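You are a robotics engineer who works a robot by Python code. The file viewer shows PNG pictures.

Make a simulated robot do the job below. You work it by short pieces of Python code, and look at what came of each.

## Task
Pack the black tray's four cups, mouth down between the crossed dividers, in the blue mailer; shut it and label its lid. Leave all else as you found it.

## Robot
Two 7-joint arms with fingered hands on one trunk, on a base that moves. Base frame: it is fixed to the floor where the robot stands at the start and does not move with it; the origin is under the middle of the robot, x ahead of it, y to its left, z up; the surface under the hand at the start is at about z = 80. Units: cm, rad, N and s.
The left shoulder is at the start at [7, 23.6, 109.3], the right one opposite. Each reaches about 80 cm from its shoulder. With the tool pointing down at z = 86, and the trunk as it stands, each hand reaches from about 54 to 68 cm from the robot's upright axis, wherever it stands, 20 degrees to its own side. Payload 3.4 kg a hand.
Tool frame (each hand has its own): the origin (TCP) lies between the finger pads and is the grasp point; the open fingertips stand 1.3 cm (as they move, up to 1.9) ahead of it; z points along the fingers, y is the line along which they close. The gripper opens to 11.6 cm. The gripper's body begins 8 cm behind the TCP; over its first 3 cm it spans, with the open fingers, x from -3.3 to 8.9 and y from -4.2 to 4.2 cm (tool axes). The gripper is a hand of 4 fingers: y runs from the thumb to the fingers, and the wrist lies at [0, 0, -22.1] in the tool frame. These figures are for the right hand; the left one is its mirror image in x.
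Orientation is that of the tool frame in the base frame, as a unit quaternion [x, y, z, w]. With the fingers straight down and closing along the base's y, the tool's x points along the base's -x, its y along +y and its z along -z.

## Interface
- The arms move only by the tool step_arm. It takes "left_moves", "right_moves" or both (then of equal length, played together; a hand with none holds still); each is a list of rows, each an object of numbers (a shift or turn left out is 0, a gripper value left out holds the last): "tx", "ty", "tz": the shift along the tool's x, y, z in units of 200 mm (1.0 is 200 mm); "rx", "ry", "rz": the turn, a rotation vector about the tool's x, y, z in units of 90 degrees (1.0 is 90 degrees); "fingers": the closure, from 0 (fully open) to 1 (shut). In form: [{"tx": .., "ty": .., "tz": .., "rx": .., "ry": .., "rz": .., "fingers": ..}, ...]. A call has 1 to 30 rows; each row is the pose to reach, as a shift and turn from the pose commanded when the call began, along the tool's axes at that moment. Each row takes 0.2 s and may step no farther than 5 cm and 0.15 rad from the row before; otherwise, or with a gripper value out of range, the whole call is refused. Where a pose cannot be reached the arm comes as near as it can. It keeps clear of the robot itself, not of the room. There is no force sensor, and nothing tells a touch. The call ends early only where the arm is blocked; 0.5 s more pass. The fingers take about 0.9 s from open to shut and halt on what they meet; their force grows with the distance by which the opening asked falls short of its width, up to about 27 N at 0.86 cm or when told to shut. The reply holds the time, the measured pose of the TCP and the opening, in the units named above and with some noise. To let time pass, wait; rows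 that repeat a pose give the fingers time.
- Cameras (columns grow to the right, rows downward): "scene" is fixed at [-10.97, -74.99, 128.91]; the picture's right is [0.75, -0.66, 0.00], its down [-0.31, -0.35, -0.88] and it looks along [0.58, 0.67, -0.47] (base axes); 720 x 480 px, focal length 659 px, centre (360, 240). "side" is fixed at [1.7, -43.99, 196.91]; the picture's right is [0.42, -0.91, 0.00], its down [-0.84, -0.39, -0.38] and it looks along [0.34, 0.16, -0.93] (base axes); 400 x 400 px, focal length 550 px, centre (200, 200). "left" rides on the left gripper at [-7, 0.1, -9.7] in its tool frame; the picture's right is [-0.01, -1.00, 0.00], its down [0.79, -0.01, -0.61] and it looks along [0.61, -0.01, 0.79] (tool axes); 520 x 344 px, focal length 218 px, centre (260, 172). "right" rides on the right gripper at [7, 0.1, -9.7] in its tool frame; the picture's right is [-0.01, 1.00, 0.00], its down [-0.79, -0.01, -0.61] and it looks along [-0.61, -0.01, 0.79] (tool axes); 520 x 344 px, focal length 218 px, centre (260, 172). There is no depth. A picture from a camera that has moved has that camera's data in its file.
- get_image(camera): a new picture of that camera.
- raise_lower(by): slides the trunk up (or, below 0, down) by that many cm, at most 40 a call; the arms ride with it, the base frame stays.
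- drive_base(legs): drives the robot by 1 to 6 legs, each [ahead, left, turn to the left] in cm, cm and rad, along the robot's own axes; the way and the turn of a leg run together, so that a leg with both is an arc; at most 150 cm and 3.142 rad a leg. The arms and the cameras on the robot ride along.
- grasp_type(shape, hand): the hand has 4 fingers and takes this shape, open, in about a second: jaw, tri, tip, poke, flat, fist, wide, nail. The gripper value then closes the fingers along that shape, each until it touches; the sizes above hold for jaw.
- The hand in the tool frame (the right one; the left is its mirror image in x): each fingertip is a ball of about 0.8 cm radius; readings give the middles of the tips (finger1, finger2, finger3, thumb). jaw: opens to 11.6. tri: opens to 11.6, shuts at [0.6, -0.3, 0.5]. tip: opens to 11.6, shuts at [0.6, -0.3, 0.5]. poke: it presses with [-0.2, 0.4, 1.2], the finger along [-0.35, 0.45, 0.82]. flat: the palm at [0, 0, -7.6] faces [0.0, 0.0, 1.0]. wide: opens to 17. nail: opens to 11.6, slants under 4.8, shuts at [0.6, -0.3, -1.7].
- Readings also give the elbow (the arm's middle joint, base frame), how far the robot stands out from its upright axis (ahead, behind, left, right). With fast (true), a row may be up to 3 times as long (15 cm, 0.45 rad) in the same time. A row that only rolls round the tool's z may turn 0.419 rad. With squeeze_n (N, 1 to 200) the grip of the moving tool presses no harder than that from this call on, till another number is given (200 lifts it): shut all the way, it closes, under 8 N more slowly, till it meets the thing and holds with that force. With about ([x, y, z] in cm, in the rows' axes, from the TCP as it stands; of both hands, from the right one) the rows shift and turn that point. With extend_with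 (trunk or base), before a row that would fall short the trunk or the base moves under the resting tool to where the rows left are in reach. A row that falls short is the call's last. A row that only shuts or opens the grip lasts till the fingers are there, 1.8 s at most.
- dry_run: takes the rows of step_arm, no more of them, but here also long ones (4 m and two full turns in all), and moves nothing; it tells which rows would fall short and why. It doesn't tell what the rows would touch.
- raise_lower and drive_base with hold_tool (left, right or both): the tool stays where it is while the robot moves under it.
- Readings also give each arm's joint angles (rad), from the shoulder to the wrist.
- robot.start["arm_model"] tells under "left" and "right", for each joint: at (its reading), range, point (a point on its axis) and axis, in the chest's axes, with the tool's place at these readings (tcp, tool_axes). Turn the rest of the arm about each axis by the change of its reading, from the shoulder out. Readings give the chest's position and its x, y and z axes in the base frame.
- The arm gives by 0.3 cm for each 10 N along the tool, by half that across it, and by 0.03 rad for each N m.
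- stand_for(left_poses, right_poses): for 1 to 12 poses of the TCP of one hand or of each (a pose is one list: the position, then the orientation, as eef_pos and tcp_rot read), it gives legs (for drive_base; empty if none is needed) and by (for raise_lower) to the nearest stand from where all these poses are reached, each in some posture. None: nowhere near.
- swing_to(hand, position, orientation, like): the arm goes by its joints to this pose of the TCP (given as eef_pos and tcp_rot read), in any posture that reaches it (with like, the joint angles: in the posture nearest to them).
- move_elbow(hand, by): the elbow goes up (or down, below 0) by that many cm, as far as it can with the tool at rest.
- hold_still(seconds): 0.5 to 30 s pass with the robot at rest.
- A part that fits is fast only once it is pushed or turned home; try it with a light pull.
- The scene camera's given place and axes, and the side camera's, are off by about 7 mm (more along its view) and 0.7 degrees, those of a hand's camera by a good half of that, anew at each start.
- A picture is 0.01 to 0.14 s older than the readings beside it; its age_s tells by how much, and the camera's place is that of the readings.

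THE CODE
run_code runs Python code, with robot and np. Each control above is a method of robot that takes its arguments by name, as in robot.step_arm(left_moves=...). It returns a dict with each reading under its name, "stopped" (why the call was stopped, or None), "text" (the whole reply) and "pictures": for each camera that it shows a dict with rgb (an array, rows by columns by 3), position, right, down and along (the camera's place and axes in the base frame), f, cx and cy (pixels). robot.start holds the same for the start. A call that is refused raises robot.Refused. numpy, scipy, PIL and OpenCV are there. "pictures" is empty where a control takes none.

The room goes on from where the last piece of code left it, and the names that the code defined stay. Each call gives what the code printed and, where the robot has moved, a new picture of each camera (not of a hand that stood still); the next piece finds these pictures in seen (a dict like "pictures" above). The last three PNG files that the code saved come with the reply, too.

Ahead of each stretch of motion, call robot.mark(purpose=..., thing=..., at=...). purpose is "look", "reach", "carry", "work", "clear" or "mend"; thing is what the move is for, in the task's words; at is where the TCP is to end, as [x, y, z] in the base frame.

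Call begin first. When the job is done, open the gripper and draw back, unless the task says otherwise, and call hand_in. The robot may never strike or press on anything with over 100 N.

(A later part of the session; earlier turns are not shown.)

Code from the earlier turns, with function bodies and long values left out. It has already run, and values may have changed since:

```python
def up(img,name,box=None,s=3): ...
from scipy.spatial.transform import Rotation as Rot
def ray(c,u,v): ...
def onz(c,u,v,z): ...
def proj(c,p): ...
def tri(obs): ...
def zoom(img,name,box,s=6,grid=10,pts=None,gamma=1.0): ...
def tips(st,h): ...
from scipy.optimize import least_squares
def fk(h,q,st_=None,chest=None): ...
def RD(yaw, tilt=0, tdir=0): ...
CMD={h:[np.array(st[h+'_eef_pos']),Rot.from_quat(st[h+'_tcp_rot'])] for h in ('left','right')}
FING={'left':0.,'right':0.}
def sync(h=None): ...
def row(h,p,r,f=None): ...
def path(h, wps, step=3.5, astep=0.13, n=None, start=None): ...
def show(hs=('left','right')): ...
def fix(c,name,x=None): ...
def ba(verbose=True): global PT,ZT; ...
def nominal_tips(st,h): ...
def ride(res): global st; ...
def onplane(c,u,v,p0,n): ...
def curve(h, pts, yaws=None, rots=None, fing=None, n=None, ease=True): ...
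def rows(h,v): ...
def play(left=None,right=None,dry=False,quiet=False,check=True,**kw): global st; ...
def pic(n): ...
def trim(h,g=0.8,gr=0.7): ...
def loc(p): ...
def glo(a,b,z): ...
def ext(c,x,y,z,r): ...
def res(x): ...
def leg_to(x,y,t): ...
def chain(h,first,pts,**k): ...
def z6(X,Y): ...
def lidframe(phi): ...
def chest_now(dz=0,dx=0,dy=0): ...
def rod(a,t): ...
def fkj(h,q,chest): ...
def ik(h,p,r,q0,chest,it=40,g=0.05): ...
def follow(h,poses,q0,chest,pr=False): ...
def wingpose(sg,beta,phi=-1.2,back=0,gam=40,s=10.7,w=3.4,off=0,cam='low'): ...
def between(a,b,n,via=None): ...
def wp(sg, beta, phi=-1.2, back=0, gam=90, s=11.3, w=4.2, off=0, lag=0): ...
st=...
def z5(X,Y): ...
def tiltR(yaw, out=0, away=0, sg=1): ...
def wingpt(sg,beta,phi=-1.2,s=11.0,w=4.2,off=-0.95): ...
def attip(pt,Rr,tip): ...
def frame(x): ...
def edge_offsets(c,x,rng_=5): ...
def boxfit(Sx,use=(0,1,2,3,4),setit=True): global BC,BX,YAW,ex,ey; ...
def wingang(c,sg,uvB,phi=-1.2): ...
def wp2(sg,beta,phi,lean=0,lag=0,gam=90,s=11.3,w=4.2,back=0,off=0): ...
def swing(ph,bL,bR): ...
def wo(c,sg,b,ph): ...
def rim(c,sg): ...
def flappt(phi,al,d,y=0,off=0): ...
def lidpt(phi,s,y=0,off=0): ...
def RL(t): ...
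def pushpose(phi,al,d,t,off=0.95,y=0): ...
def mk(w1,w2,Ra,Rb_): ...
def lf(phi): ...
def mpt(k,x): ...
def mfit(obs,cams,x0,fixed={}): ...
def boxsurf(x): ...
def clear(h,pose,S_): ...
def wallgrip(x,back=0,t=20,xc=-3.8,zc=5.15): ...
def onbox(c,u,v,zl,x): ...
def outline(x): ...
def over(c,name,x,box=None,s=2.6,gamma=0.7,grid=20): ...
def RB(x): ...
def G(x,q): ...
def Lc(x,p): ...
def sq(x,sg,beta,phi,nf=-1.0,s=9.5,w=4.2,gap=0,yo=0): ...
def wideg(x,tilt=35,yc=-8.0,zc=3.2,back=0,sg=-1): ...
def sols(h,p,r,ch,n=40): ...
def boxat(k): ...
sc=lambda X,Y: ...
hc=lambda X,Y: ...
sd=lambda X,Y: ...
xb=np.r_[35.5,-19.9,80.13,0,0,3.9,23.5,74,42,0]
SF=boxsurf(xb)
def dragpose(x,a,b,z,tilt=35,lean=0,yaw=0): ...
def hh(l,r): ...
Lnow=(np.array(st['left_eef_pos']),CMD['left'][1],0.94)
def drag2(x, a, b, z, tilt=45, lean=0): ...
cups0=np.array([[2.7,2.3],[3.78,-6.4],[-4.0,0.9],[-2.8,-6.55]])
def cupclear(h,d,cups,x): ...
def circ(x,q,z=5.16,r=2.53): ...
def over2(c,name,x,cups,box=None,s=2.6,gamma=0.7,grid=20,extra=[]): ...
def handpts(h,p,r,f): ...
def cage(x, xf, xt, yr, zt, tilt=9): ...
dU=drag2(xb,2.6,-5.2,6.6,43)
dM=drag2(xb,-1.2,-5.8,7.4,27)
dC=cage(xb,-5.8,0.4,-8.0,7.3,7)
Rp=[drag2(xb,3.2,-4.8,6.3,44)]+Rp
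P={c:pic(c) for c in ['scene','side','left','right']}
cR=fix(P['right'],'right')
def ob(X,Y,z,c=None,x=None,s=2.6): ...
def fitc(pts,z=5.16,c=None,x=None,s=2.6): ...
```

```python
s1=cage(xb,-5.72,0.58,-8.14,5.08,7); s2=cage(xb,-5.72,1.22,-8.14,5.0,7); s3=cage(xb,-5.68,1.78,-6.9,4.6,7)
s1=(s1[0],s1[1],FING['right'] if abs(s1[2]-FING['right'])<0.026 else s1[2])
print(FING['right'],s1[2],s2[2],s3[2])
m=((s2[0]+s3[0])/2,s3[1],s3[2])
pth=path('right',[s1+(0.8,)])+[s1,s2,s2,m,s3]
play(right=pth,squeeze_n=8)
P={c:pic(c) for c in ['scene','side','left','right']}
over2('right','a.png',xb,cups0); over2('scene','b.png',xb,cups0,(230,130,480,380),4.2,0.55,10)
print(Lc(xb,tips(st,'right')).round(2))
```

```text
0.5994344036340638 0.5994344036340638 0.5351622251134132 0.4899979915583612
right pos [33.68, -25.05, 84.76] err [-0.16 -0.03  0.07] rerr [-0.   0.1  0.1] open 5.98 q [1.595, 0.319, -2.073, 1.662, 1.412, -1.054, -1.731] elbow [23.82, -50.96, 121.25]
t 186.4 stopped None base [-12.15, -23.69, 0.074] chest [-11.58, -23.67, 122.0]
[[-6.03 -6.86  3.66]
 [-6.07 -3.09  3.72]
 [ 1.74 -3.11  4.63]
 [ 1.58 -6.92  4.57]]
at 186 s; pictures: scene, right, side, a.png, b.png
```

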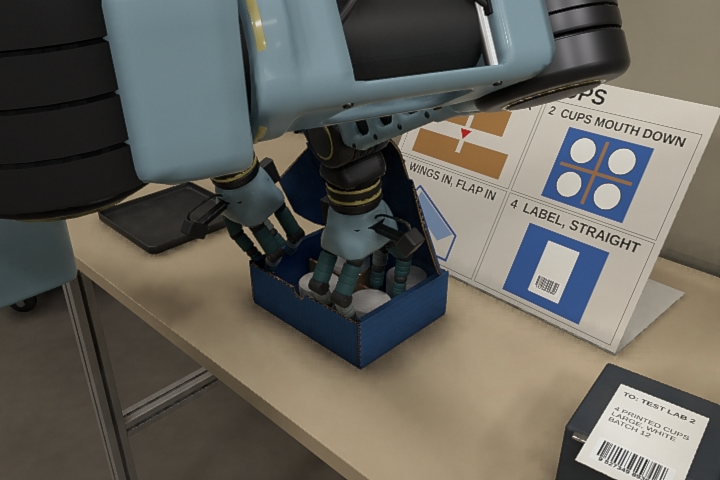

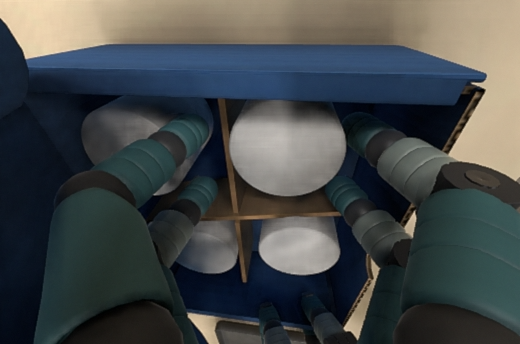

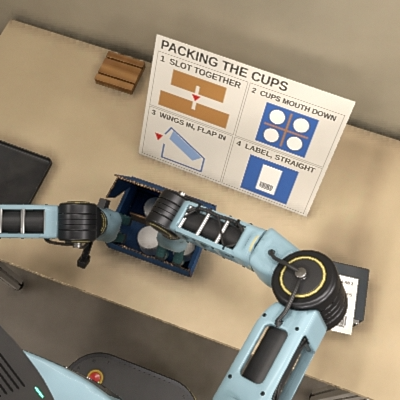

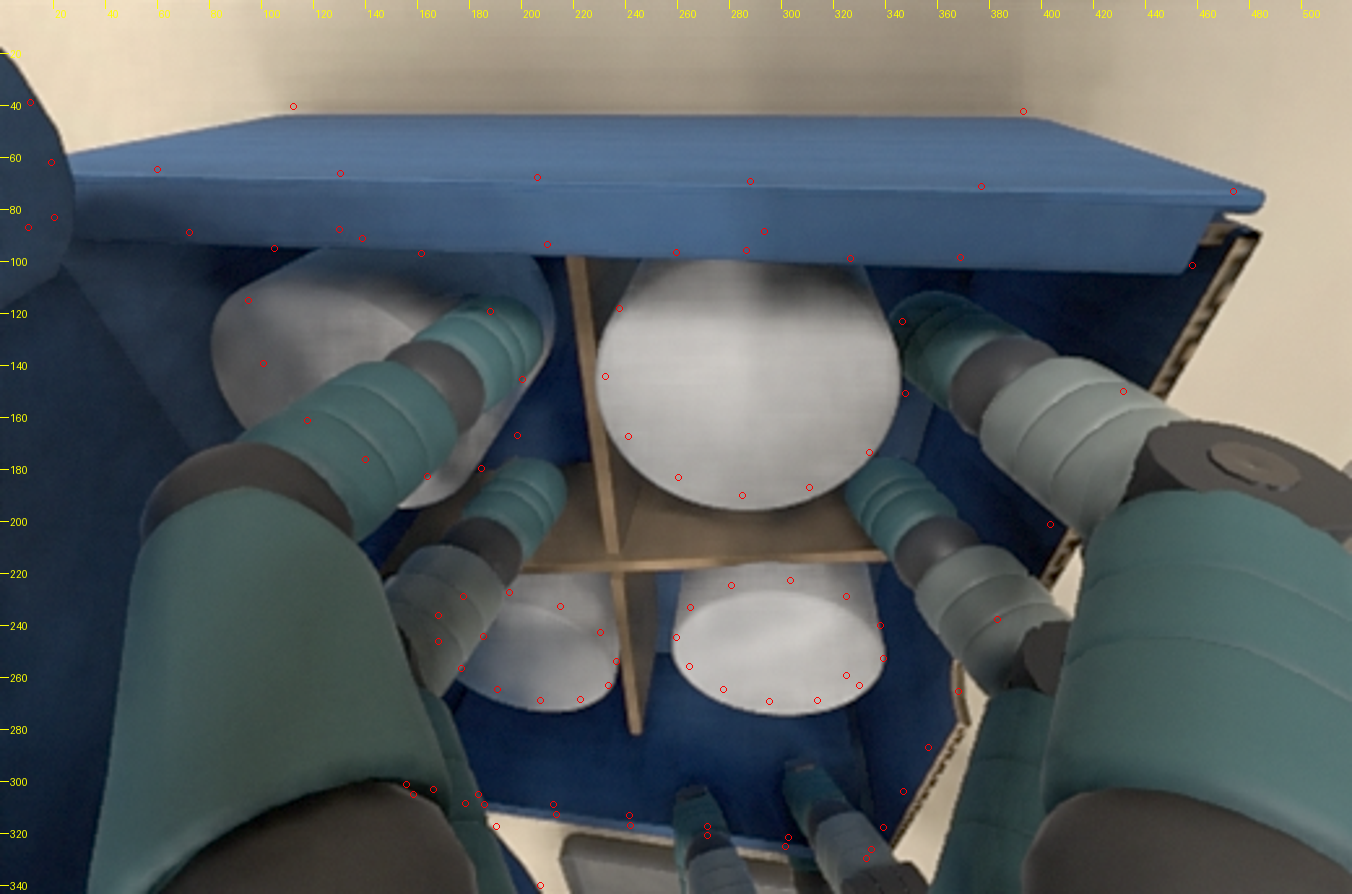

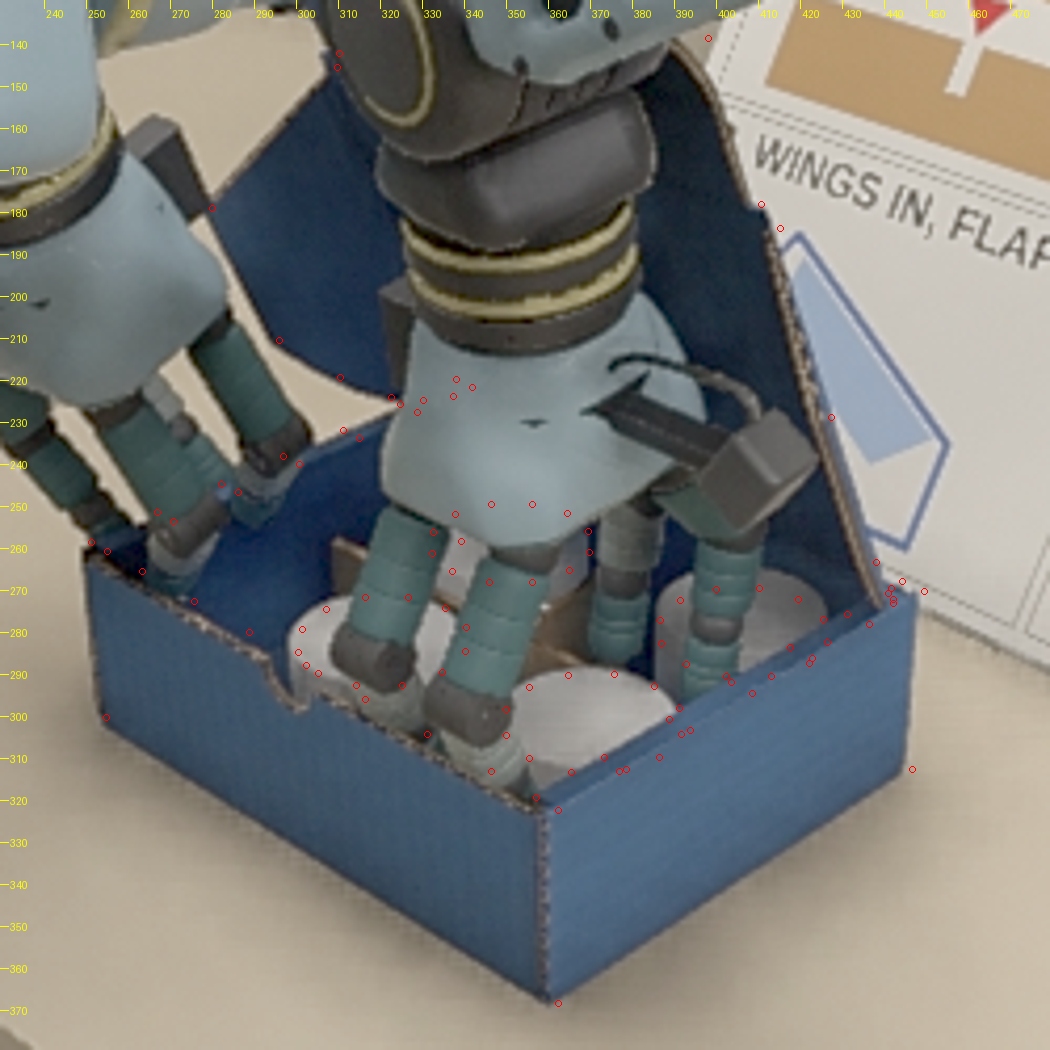

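```python
cR=fix(P['right'],'right')
print('FR',fitc([(596,375),(612,312),(640,470),(746,510),(860,466),(901,375),(885,315)]))
print('BR top',fitc([(211,345),(220,305),(255,283),(222,400),(240,437),(410,508),(320,277),(390,302)]))
print('FL',fitc([(672,645),(700,690),(790,716),(868,686),(886,650),(765,591)]))
print('wall in',ob(100,241,6.37),ob(570,256,6.37),ob(1180,273,6.37),'out',ob(100,176,6.37),ob(1200,205,6.37))
print('front in',ob(1238,237,6.37),ob(1152,390,6.37),ob(1043,578,6.37),ob(892,843,6.37),'long',ob(576,258,4.3),ob(615,562,4.3),ob(636,733,4.3),'short',ob(880,555,4.3),ob(525,568,4.3))
print('sidewall front end',ob(1263,208,6.37),ob(1040,119,0),ob(277,116,0))
zoom(P['right'],'a.png',(40,70,260,230),6,10,gamma=0.55,pts=proj(cR,np.array(circ(xb,[4.7,-5.6])+circ(xb,[4.7,-5.6],0.15))))
zoom(P['scene'],'b.png',(330,245,455,345),9.5,10,gamma=0.6)
zoom(P['left'],'c.png',(0,20,320,260),4,10,gamma=0.6)
```

```text
FR (array([-2.66, -6.28,  2.61]), array([-2.66, -6.26]))
BR top (array([ 4.95, -5.45,  2.71]), array([ 5.08, -5.55]))
FL (array([-3.96,  1.41,  2.64]), array([-3.97,  1.44]))
wall in [ 6.66 -9.04  6.37] [-0.29 -9.06  6.37] [-7.61 -9.11  6.37] out [ 6.04 -9.91  6.37] [-7.45 -9.85  6.37]
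front in [-8.   -9.53  6.37] [-8.03 -7.54  6.37] [-8.05 -3.75  6.37] [-8.16  8.51  6.37] long [ 0.28 -8.31  4.3 ] [ 0.18 -0.72  4.3 ] [0.09 7.96 4.3 ] short [-6.03 -1.78  4.3 ] [ 2.61 -0.16  4.3 ]
sidewall front end [-8.08 -9.84  6.37] [-8.09 -9.88  0.  ] [ 8.24 -9.82  0.  ]
at 186 s; pictures: a.png, b.png, c.png
```

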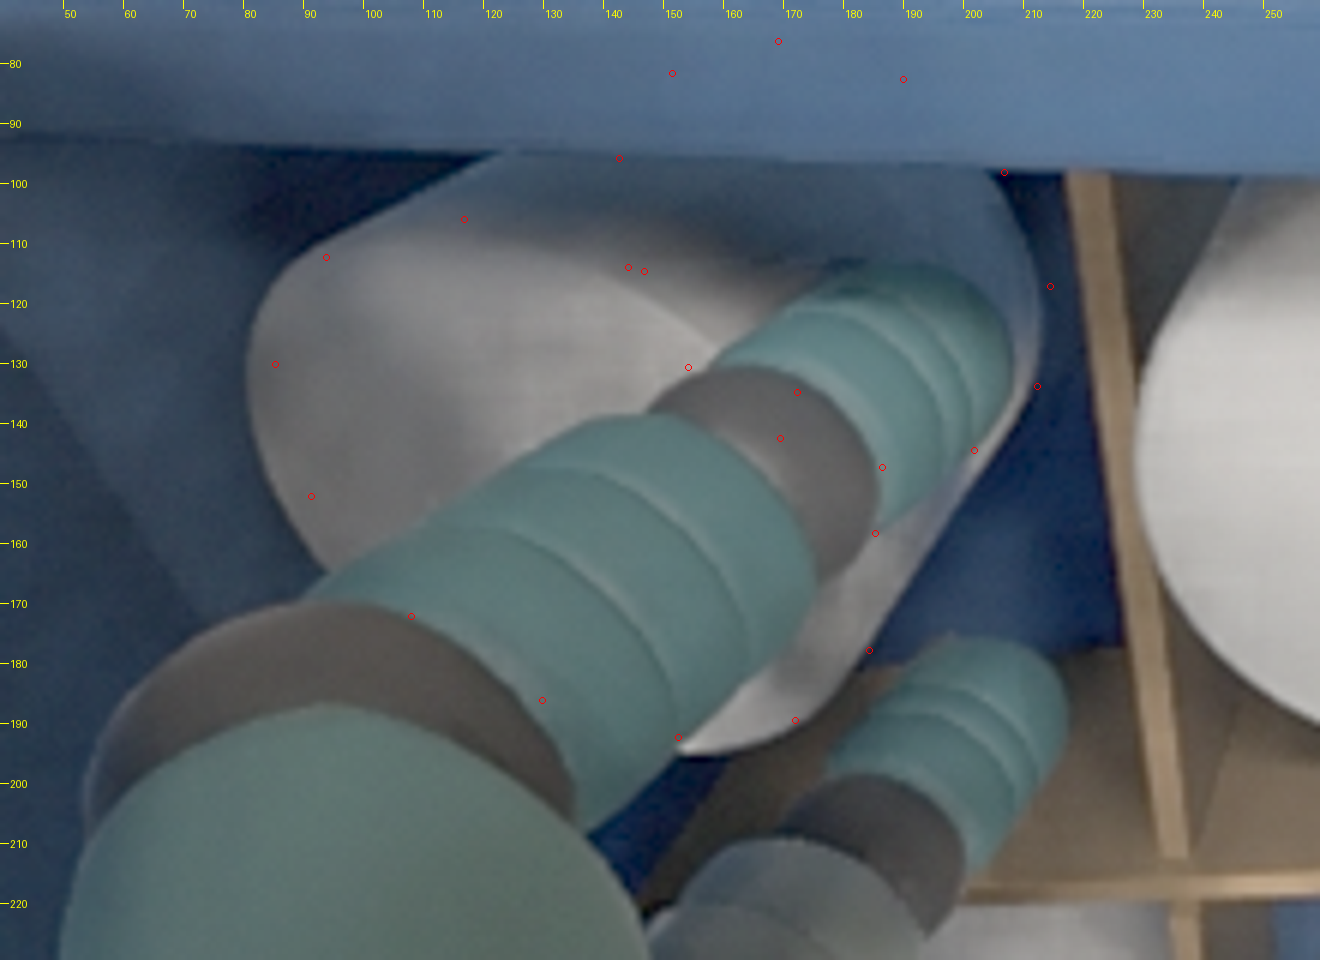

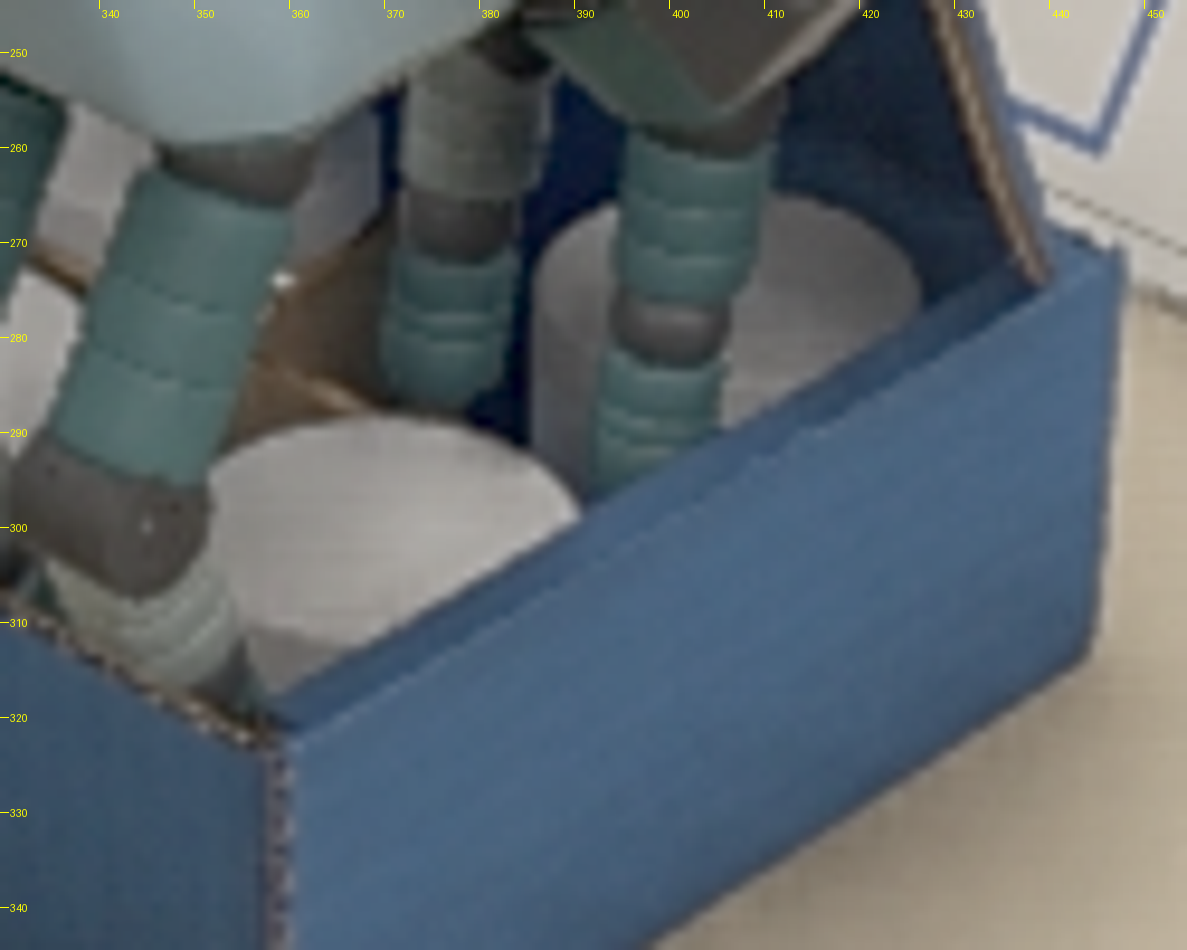

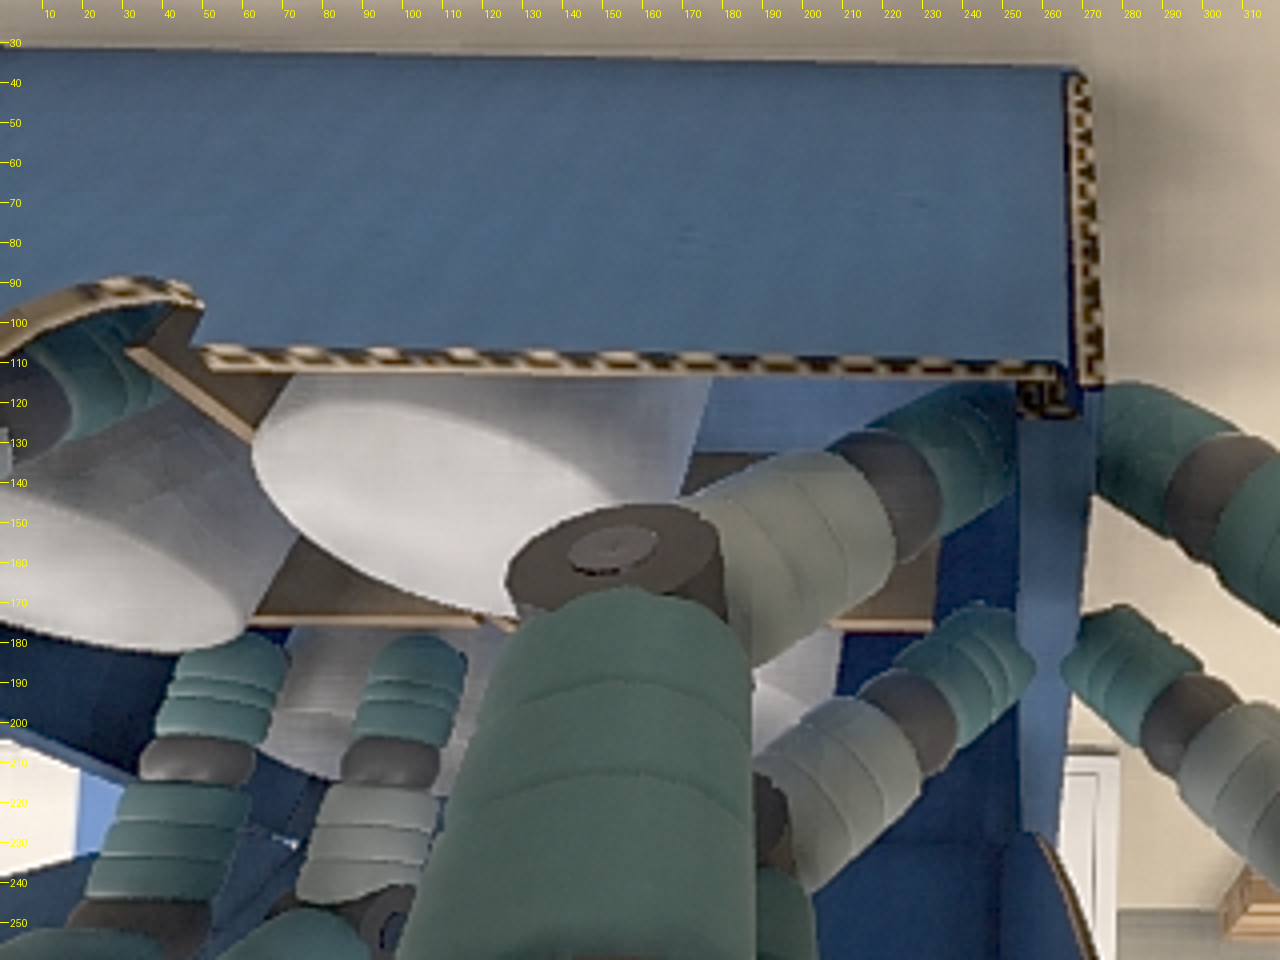

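```python
p0,r0=CMD['right']; eyb=RB(xb).apply([0,1,0]); exb=RB(xb).apply([1,0,0])
pth=[(p0,r0,0.62)]
play(right=pth,squeeze_n=5)
print(Lc(xb,tips(st,'right')).round(2))
pth=path('right',[(p0+eyb*0.8,r0,0.62,0.4)])
play(right=pth)
P={c:pic(c) for c in ['scene','side','left','right']}
cups=np.array([[2.7,3.0],[4.8,-5.4],[-3.9,2.1],[-2.3,-5.45]])
over2('right','a.png',xb,cups); zoom(P['left'],'c.png',(0,20,320,260),4,10,gamma=0.6)
print(Lc(xb,tips(st,'right')).round(2))
```

```text
right pos [33.7, -25.04, 84.75] err [-0.14 -0.02  0.06] rerr [-0.   0.1  0.1] open 4.5 q [1.595, 0.319, -2.075, 1.663, 1.41, -1.052, -1.73] elbow [23.82, -50.96, 121.25]
t 187.9 stopped None base [-12.14, -23.69, 0.074] chest [-11.56, -23.67, 122.0]
[[-5.69 -6.99  3.65]
 [-4.57 -3.16  3.93]
 [ 0.83 -3.08  4.63]
 [ 0.86 -6.91  4.67]]
right pos [33.83, -24.25, 84.71] err [ 0.04 -0.02  0.02] rerr [-0.2  0.1  0.1] open 4.44 q [1.588, 0.293, -2.066, 1.639, 1.415, -1.059, -1.728] elbow [24.12, -50.33, 121.16]
t 189.0 stopped None base [-12.15, -23.69, 0.074] chest [-11.57, -23.67, 122.01]
[[-5.35 -6.15  3.67]
 [-4.48 -2.29  3.89]
 [ 0.97 -2.29  4.46]
 [ 1.1  -6.02  4.56]]
at 189 s; pictures: scene, right, side, a.png, c.png
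```

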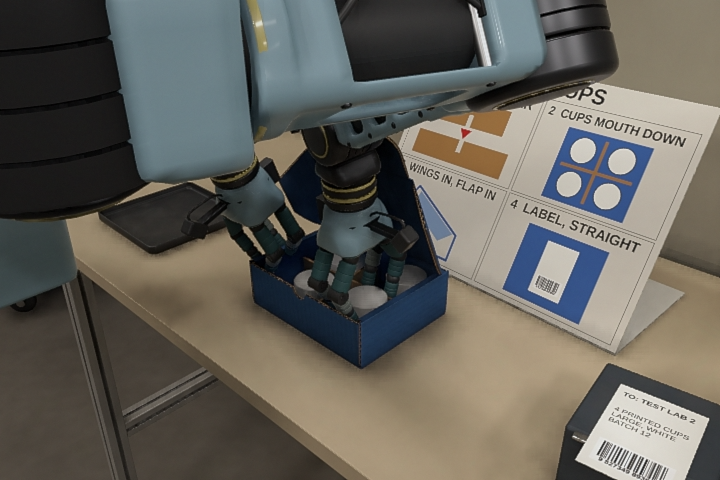

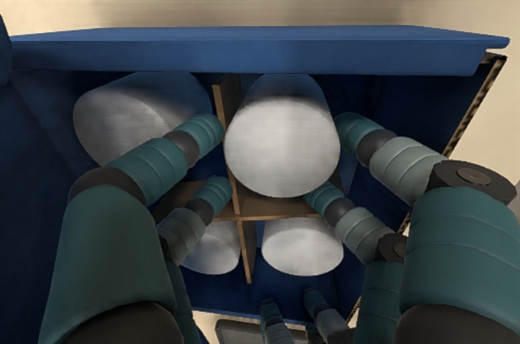

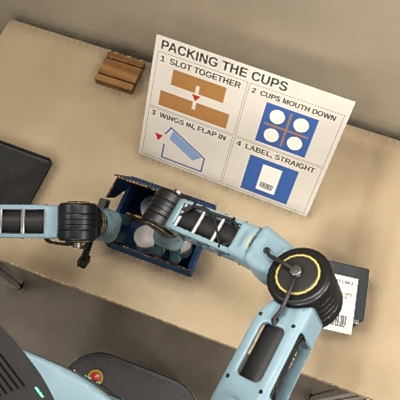

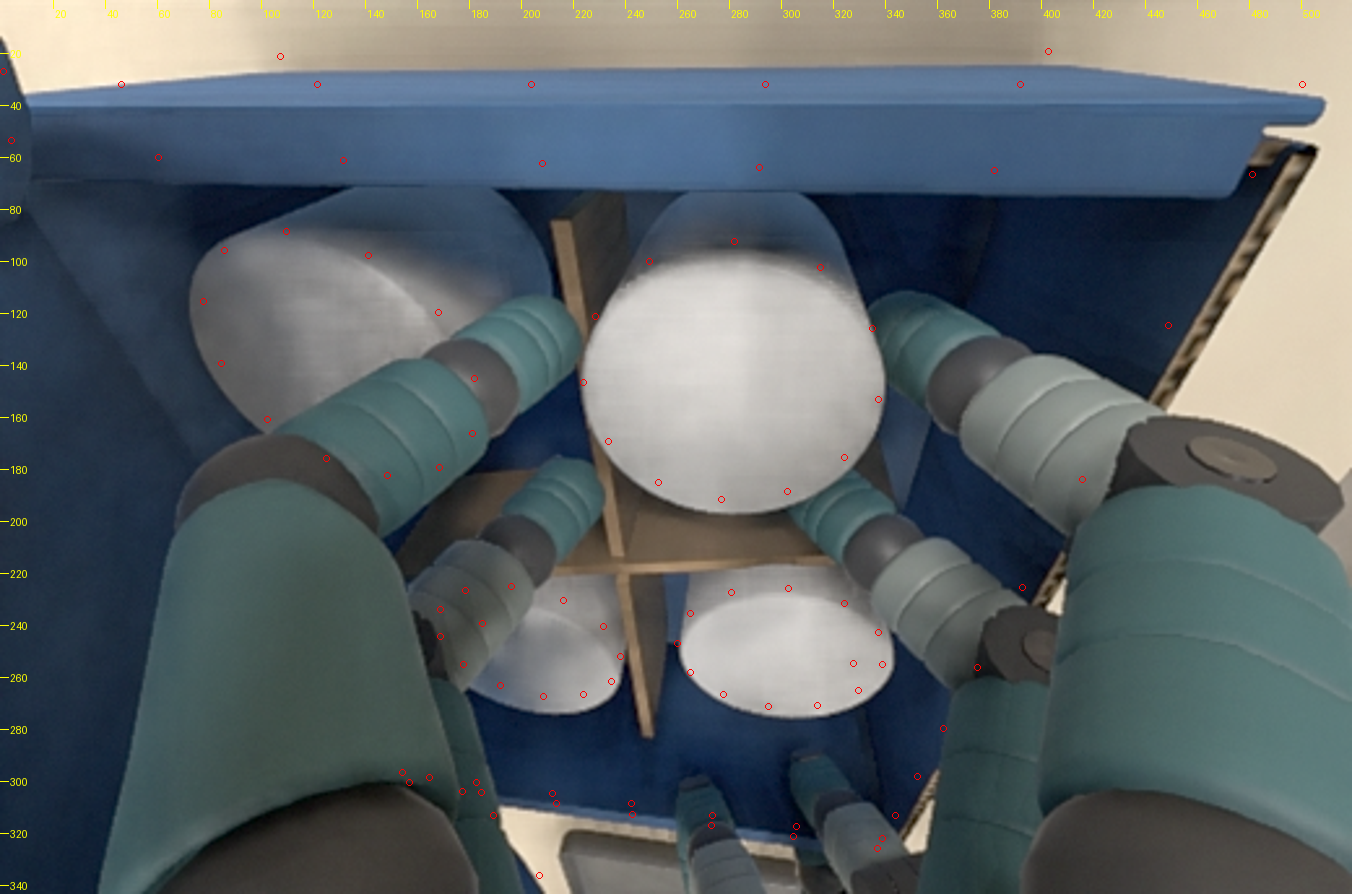

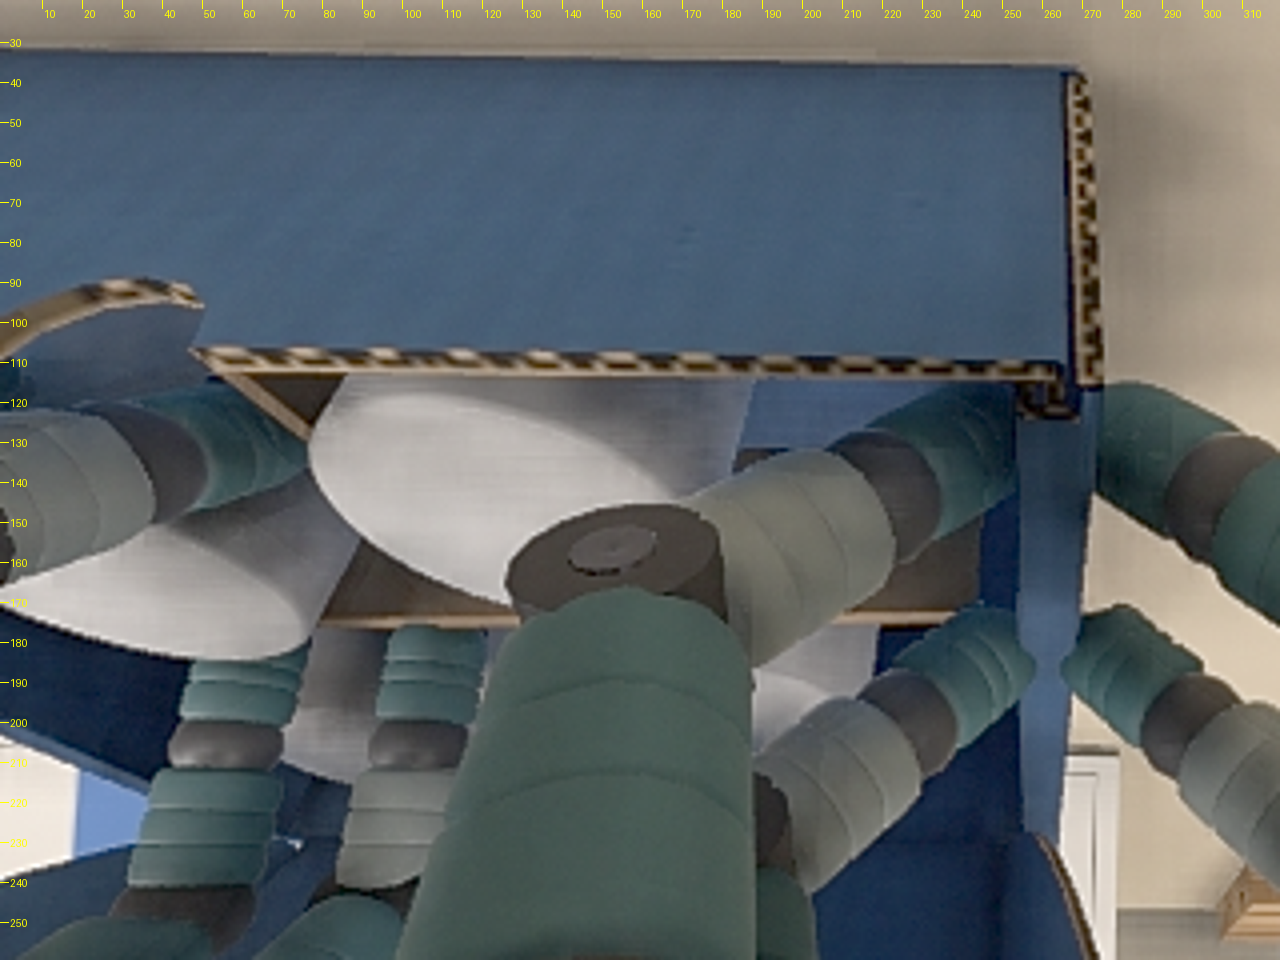

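```python
cR=fix(P['right'],'right'); cL=fix(P['left'],'left')
print('FR',fitc([(581,385),(600,312),(735,252),(620,466),(735,514),(850,470),(886,380),(865,310)]))
print('BR top',fitc([(190,310),(205,262),(245,237),(205,365),(262,430),(310,229),(400,262)]))
print('FL',fitc([(680,650),(705,692),(795,718),(875,690),(894,652),(775,594)]))
print('BL',fitc([(470,690),(555,714),(610,698),(623,665),(600,630)]))
print('wall in',ob(100,180,6.37),ob(570,188,6.37),ob(1220,197,6.37),'out',ob(100,106,6.37),ob(1200,104,6.37))
print('front in',ob(1288,165,6.37),ob(1148,402,6.37),ob(1030,600,6.37),ob(900,833,6.37),'long',ob(560,220,4.3),ob(620,564,4.3),ob(647,738,4.3),'short',ob(830,560,4.3),ob(545,570,4.3))
print('left wall in',ob(500,804,6.37),ob(790,828,6.37))
print('Lcam: long L end',ob(979,618+80,4.3,cL,s=4),'wall in',ob(1018,500+80,6.37,cL,s=4),ob(1023,800+80,6.37,cL,s=4),'short F end',ob(195,350+80,4.3,cL,s=4))
```

```text
FR (array([-2.34, -5.22,  2.64]), array([-2.34, -5.23]))
BR top (array([ 4.76, -5.15,  2.87]), array([ 5.03, -5.47]))
FL (array([-4.05,  2.44,  2.65]), array([-4.06,  2.47]))
BL (array([3.03, 3.6 , 2.93]), array([2.71, 3.91]))
wall in [ 6.19 -8.92  6.37] [-0.3  -8.94  6.37] [-7.51 -8.98  6.37] out [ 5.58 -9.77  6.37] [-6.88 -9.84  6.37]
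front in [-7.98 -9.3   6.37] [-7.97 -6.4   6.37] [-7.94 -2.19  6.37] [-8.08  8.62  6.37] long [ 0.57 -7.97  4.3 ] [0.16 0.29 4.3 ] [-0.15  9.16  4.3 ] short [-4.85 -0.52  4.3 ] [2.18 0.8  4.3 ]
left wall in [ 4.64 10.73  6.37] [-4.97  9.37  6.37]
Lcam: long L end [-0.4   8.29  4.3 ] wall in [-6.43  9.1   6.37] [3.71 9.16 6.37] short F end [-6.62 -1.4   4.3 ]
at 189 s; pictures: none, as the robot has not moved
```

```python
p0,r0=CMD['right']
robot.mark(purpose="mend",thing="crossed dividers",at=[float(v) for v in p0+eyb*1.35])
pth=[(p0+exb*0.05,r0,0.545)]+path('right',[(p0+exb*0.05+eyb*1.35,r0,0.545,0.45)],start=(p0+exb*0.05,r0,0.545))
play(right=pth)
P={c:pic(c) for c in ['scene','side','left','right']}
over2('right','a.png',xb,cups); zoom(P['left'],'c.png',(0,20,320,260),4,10,gamma=0.6)
print(Lc(xb,tips(st,'right')).round(2))
```

```text
right pos [33.71, -22.82, 84.68] err [-0.04  0.06 -0.01] rerr [-0.1  0.   0.1] open 5.24 q [1.576, 0.251, -2.053, 1.606, 1.421, -1.072, -1.719] elbow [24.07, -49.09, 120.81]
t 191.1 stopped None base [-12.15, -23.69, 0.074] chest [-11.57, -23.66, 122.0]
[[-5.38 -4.72  3.63]
 [-5.22 -0.92  3.74]
 [ 1.42 -0.89  4.55]
 [ 1.44 -4.49  4.56]]
at 191 s; pictures: scene, right, side, a.png, c.png
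```

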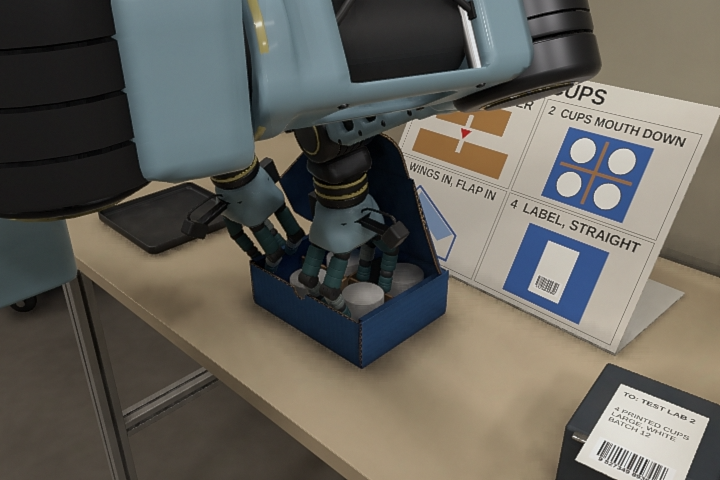

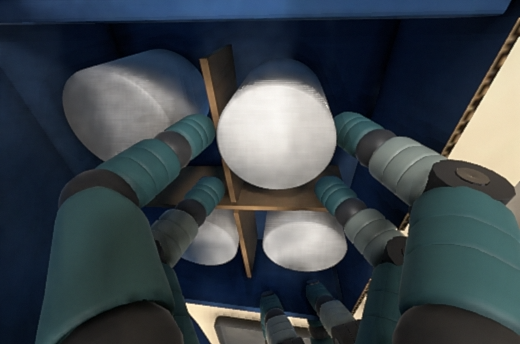

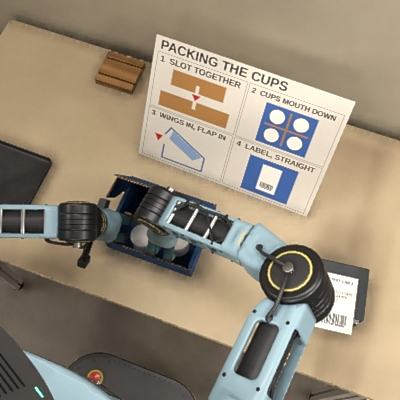

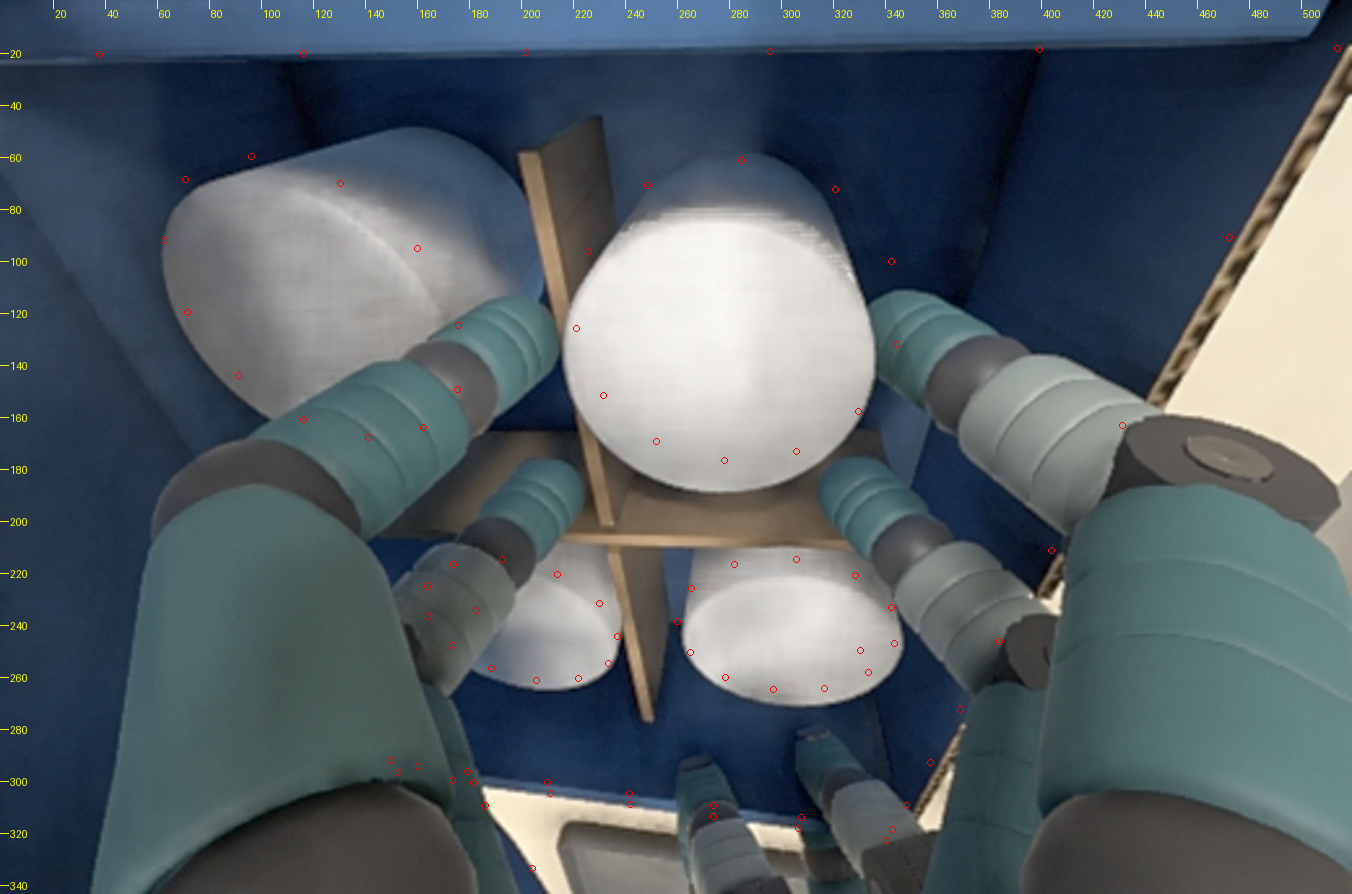

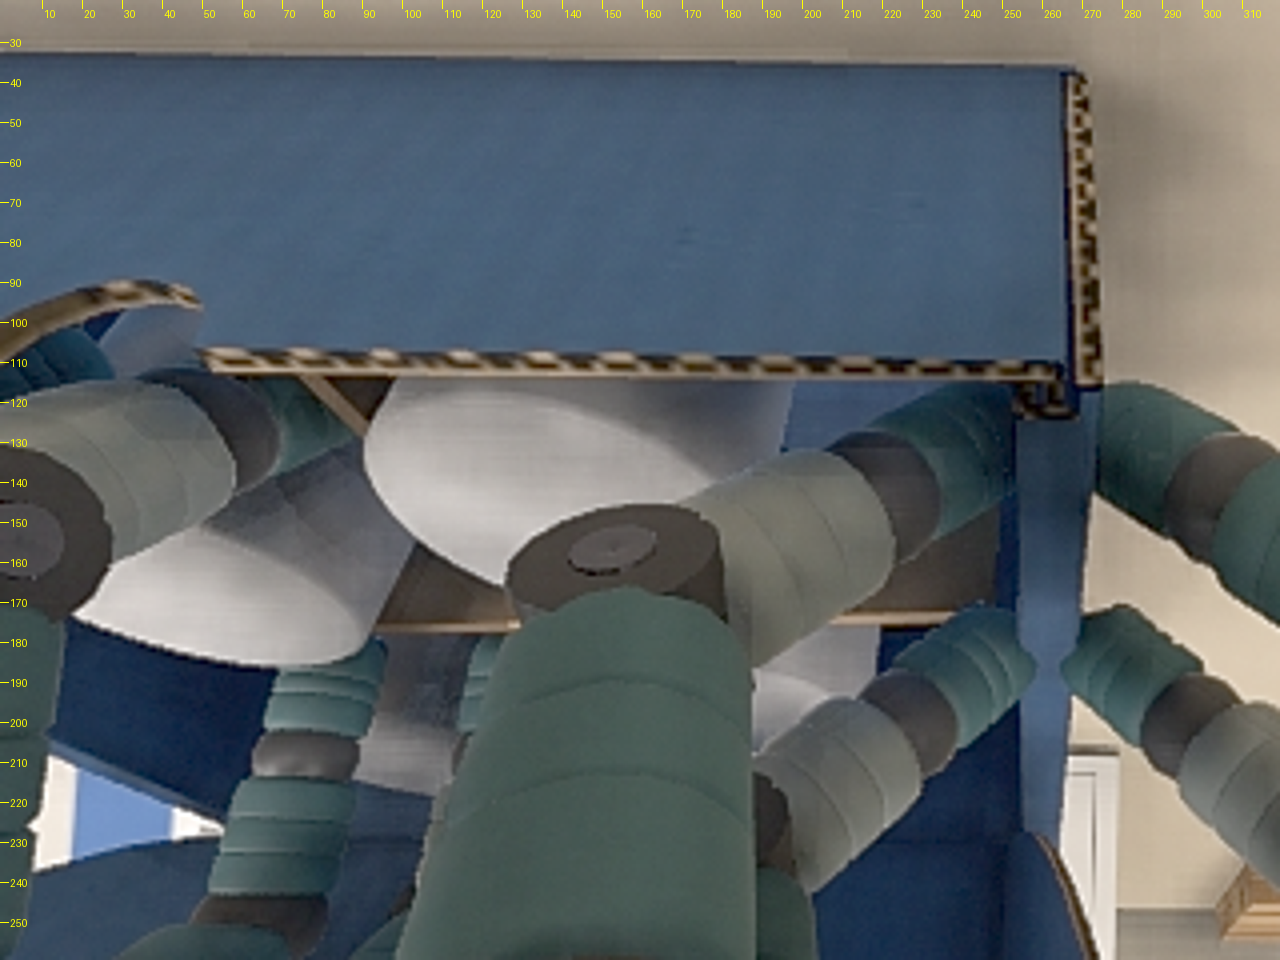

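```python
cR=fix(P['right'],'right'); cL=fix(P['left'],'left')
print('FR',fitc([(563,350),(585,280),(715,221),(605,440),(725,492),(835,450),(876,350),(850,280)]))
print('FL',fitc([(682,635),(710,680),(805,706),(885,678),(904,640),(785,576)]))
print('wall in',ob(100,61,6.37),ob(570,55,6.37),ob(1280,37,6.37))
print('long',ob(528,153,4.3),ob(608,535,4.3),ob(647,720,4.3),'long bottom R end',ob(596,116,0.15),'short',ob(840,545,4.3),ob(440,537,4.3))
print('Lcam: long L end',ob(996,617+80,4.3,cL,s=4),ob(996,510+80,0.15,cL,s=4),'long',ob(400,627+80,4.3,cL,s=4),'wall in',ob(1018,500+80,6.37,cL,s=4),ob(1023,800+80,6.37,cL,s=4),'short',ob(315,378+80,4.3,cL,s=4))
print(st['left_eef_pos'],st['left_fingertips'])
zoom(P['left'],'c.png',(200,100,290,200),10,10,gamma=0.5); zoom(P['right'],'a.png',(170,190,380,344),6,10,gamma=0.5)
zoom(P['side'],'b.png',(100,165,220,285),8,10,gamma=0.6)
```

```text
FR (array([-2.06, -4.7 ,  2.56]), array([-2.06, -4.7 ]))
FL (array([-4.09,  2.7 ,  2.61]), array([-4.1 ,  2.72]))
wall in [ 5.16 -9.14  6.37] [-0.47 -9.18  6.37] [-7.18 -9.29  6.37]
long [ 0.93 -7.88  4.3 ] [0.38 0.25 4.3 ] [-0.21  8.75  4.3 ] long bottom R end [ 0.89 -7.86  0.15] short [-4.93 -0.09  4.3 ] [4.74 0.85 4.3 ]
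Lcam: long L end [-0.42  8.61  4.3 ] [1.56 8.41 0.15] long [ 0.3  -2.96  4.3 ] wall in [-6.41  9.09  6.37] [3.73 9.16 6.37] short [-6.15 -0.2   4.3 ]
[30.77, -10.59, 86.11] [[-1.88, 1.04, 0.43], [1.81, 0.9, 0.39], [1.86, -0.89, 0.35], [-1.8, -0.94, 0.41]]
at 191 s; pictures: c.png, a.png, b.png
```

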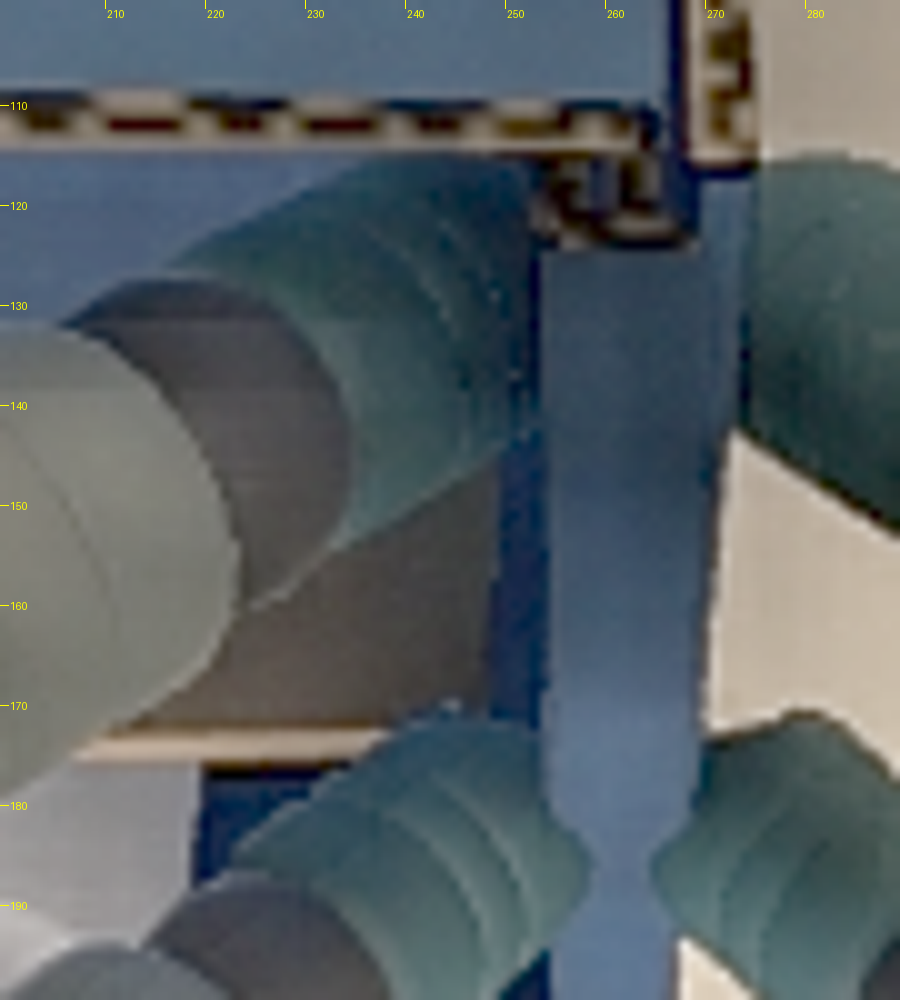

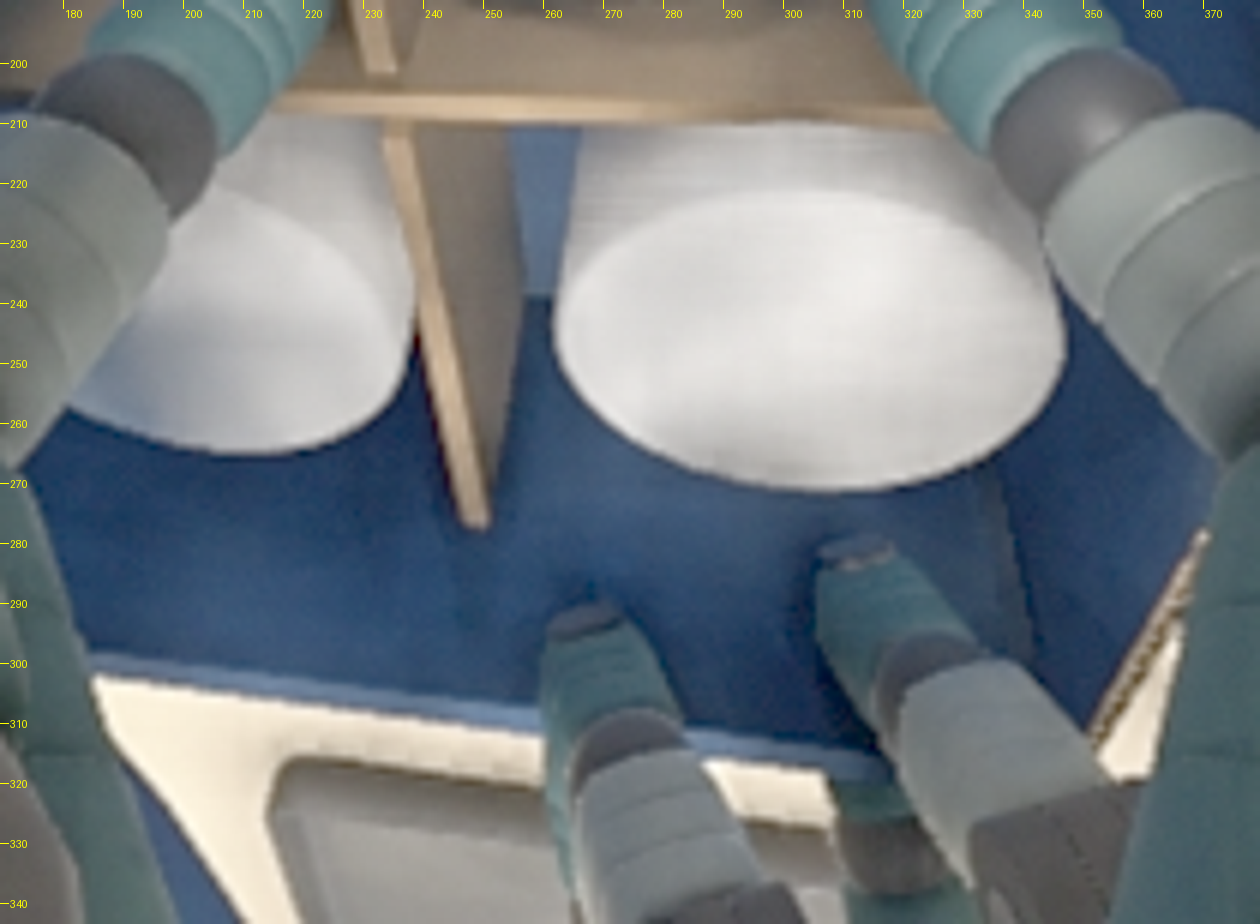

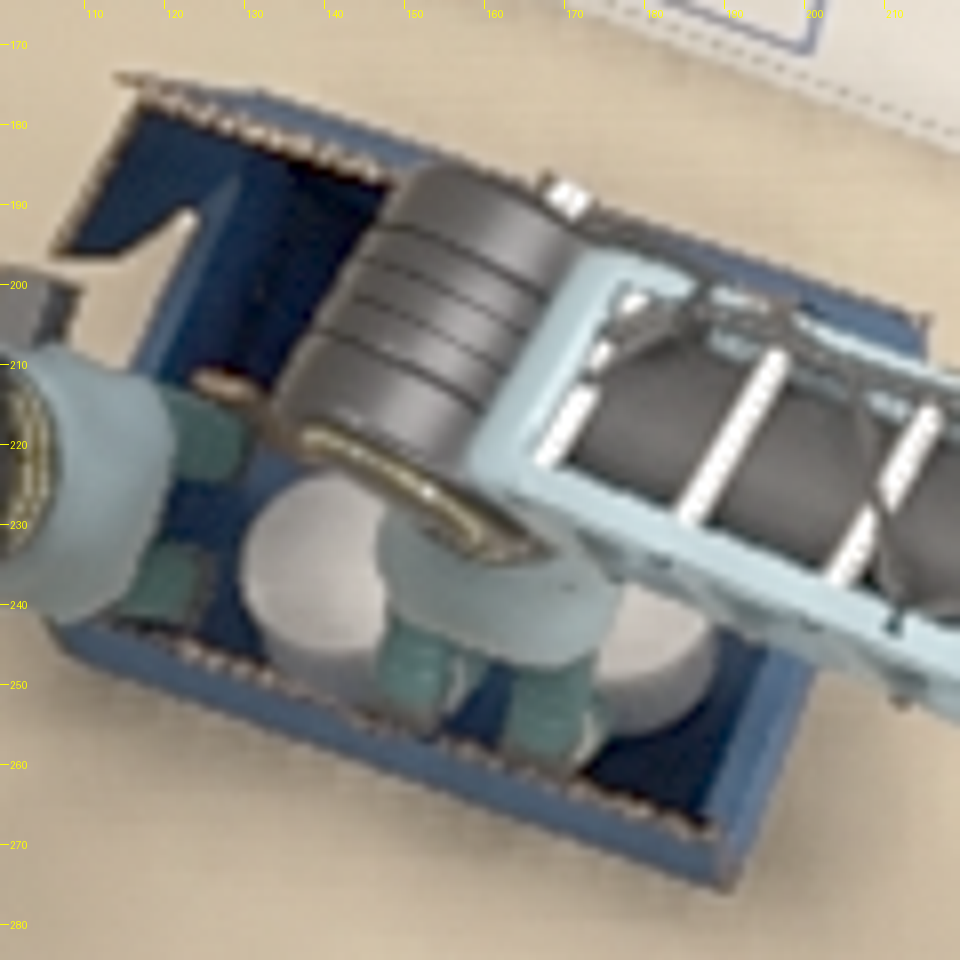

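```python
p0,r0=CMD['right']
p1=p0-eyb*0.42-exb*0.25
robot.mark(purpose="mend",thing="crossed dividers",at=[float(v) for v in p1])
play(right=[(p0,r0,0.6),((p0+p1)/2,r0,0.6),(p1,r0,0.6)])
P={c:pic(c) for c in ['scene','side','left','right']}
over2('right','a.png',xb,cups); zoom(P['left'],'c.png',(0,20,320,260),4,10,gamma=0.6)
print(Lc(xb,tips(st,'right')).round(2))
```

```text
right pos [33.54, -23.28, 84.82] err [0.01 0.03 0.13] rerr [-0.1  0.   0.2] open 4.71 q [1.581, 0.271, -2.056, 1.632, 1.412, -1.068, -1.712] elbow [24.17, -49.52, 121.02]
t 192.6 stopped None base [-12.15, -23.69, 0.074] chest [-11.56, -23.66, 122.0]
[[-5.48 -5.14  3.83]
 [-5.04 -1.31  3.92]
 [ 0.71 -1.3   4.52]
 [ 1.12 -5.07  4.6 ]]
at 193 s; pictures: scene, right, side, a.png, c.png
```

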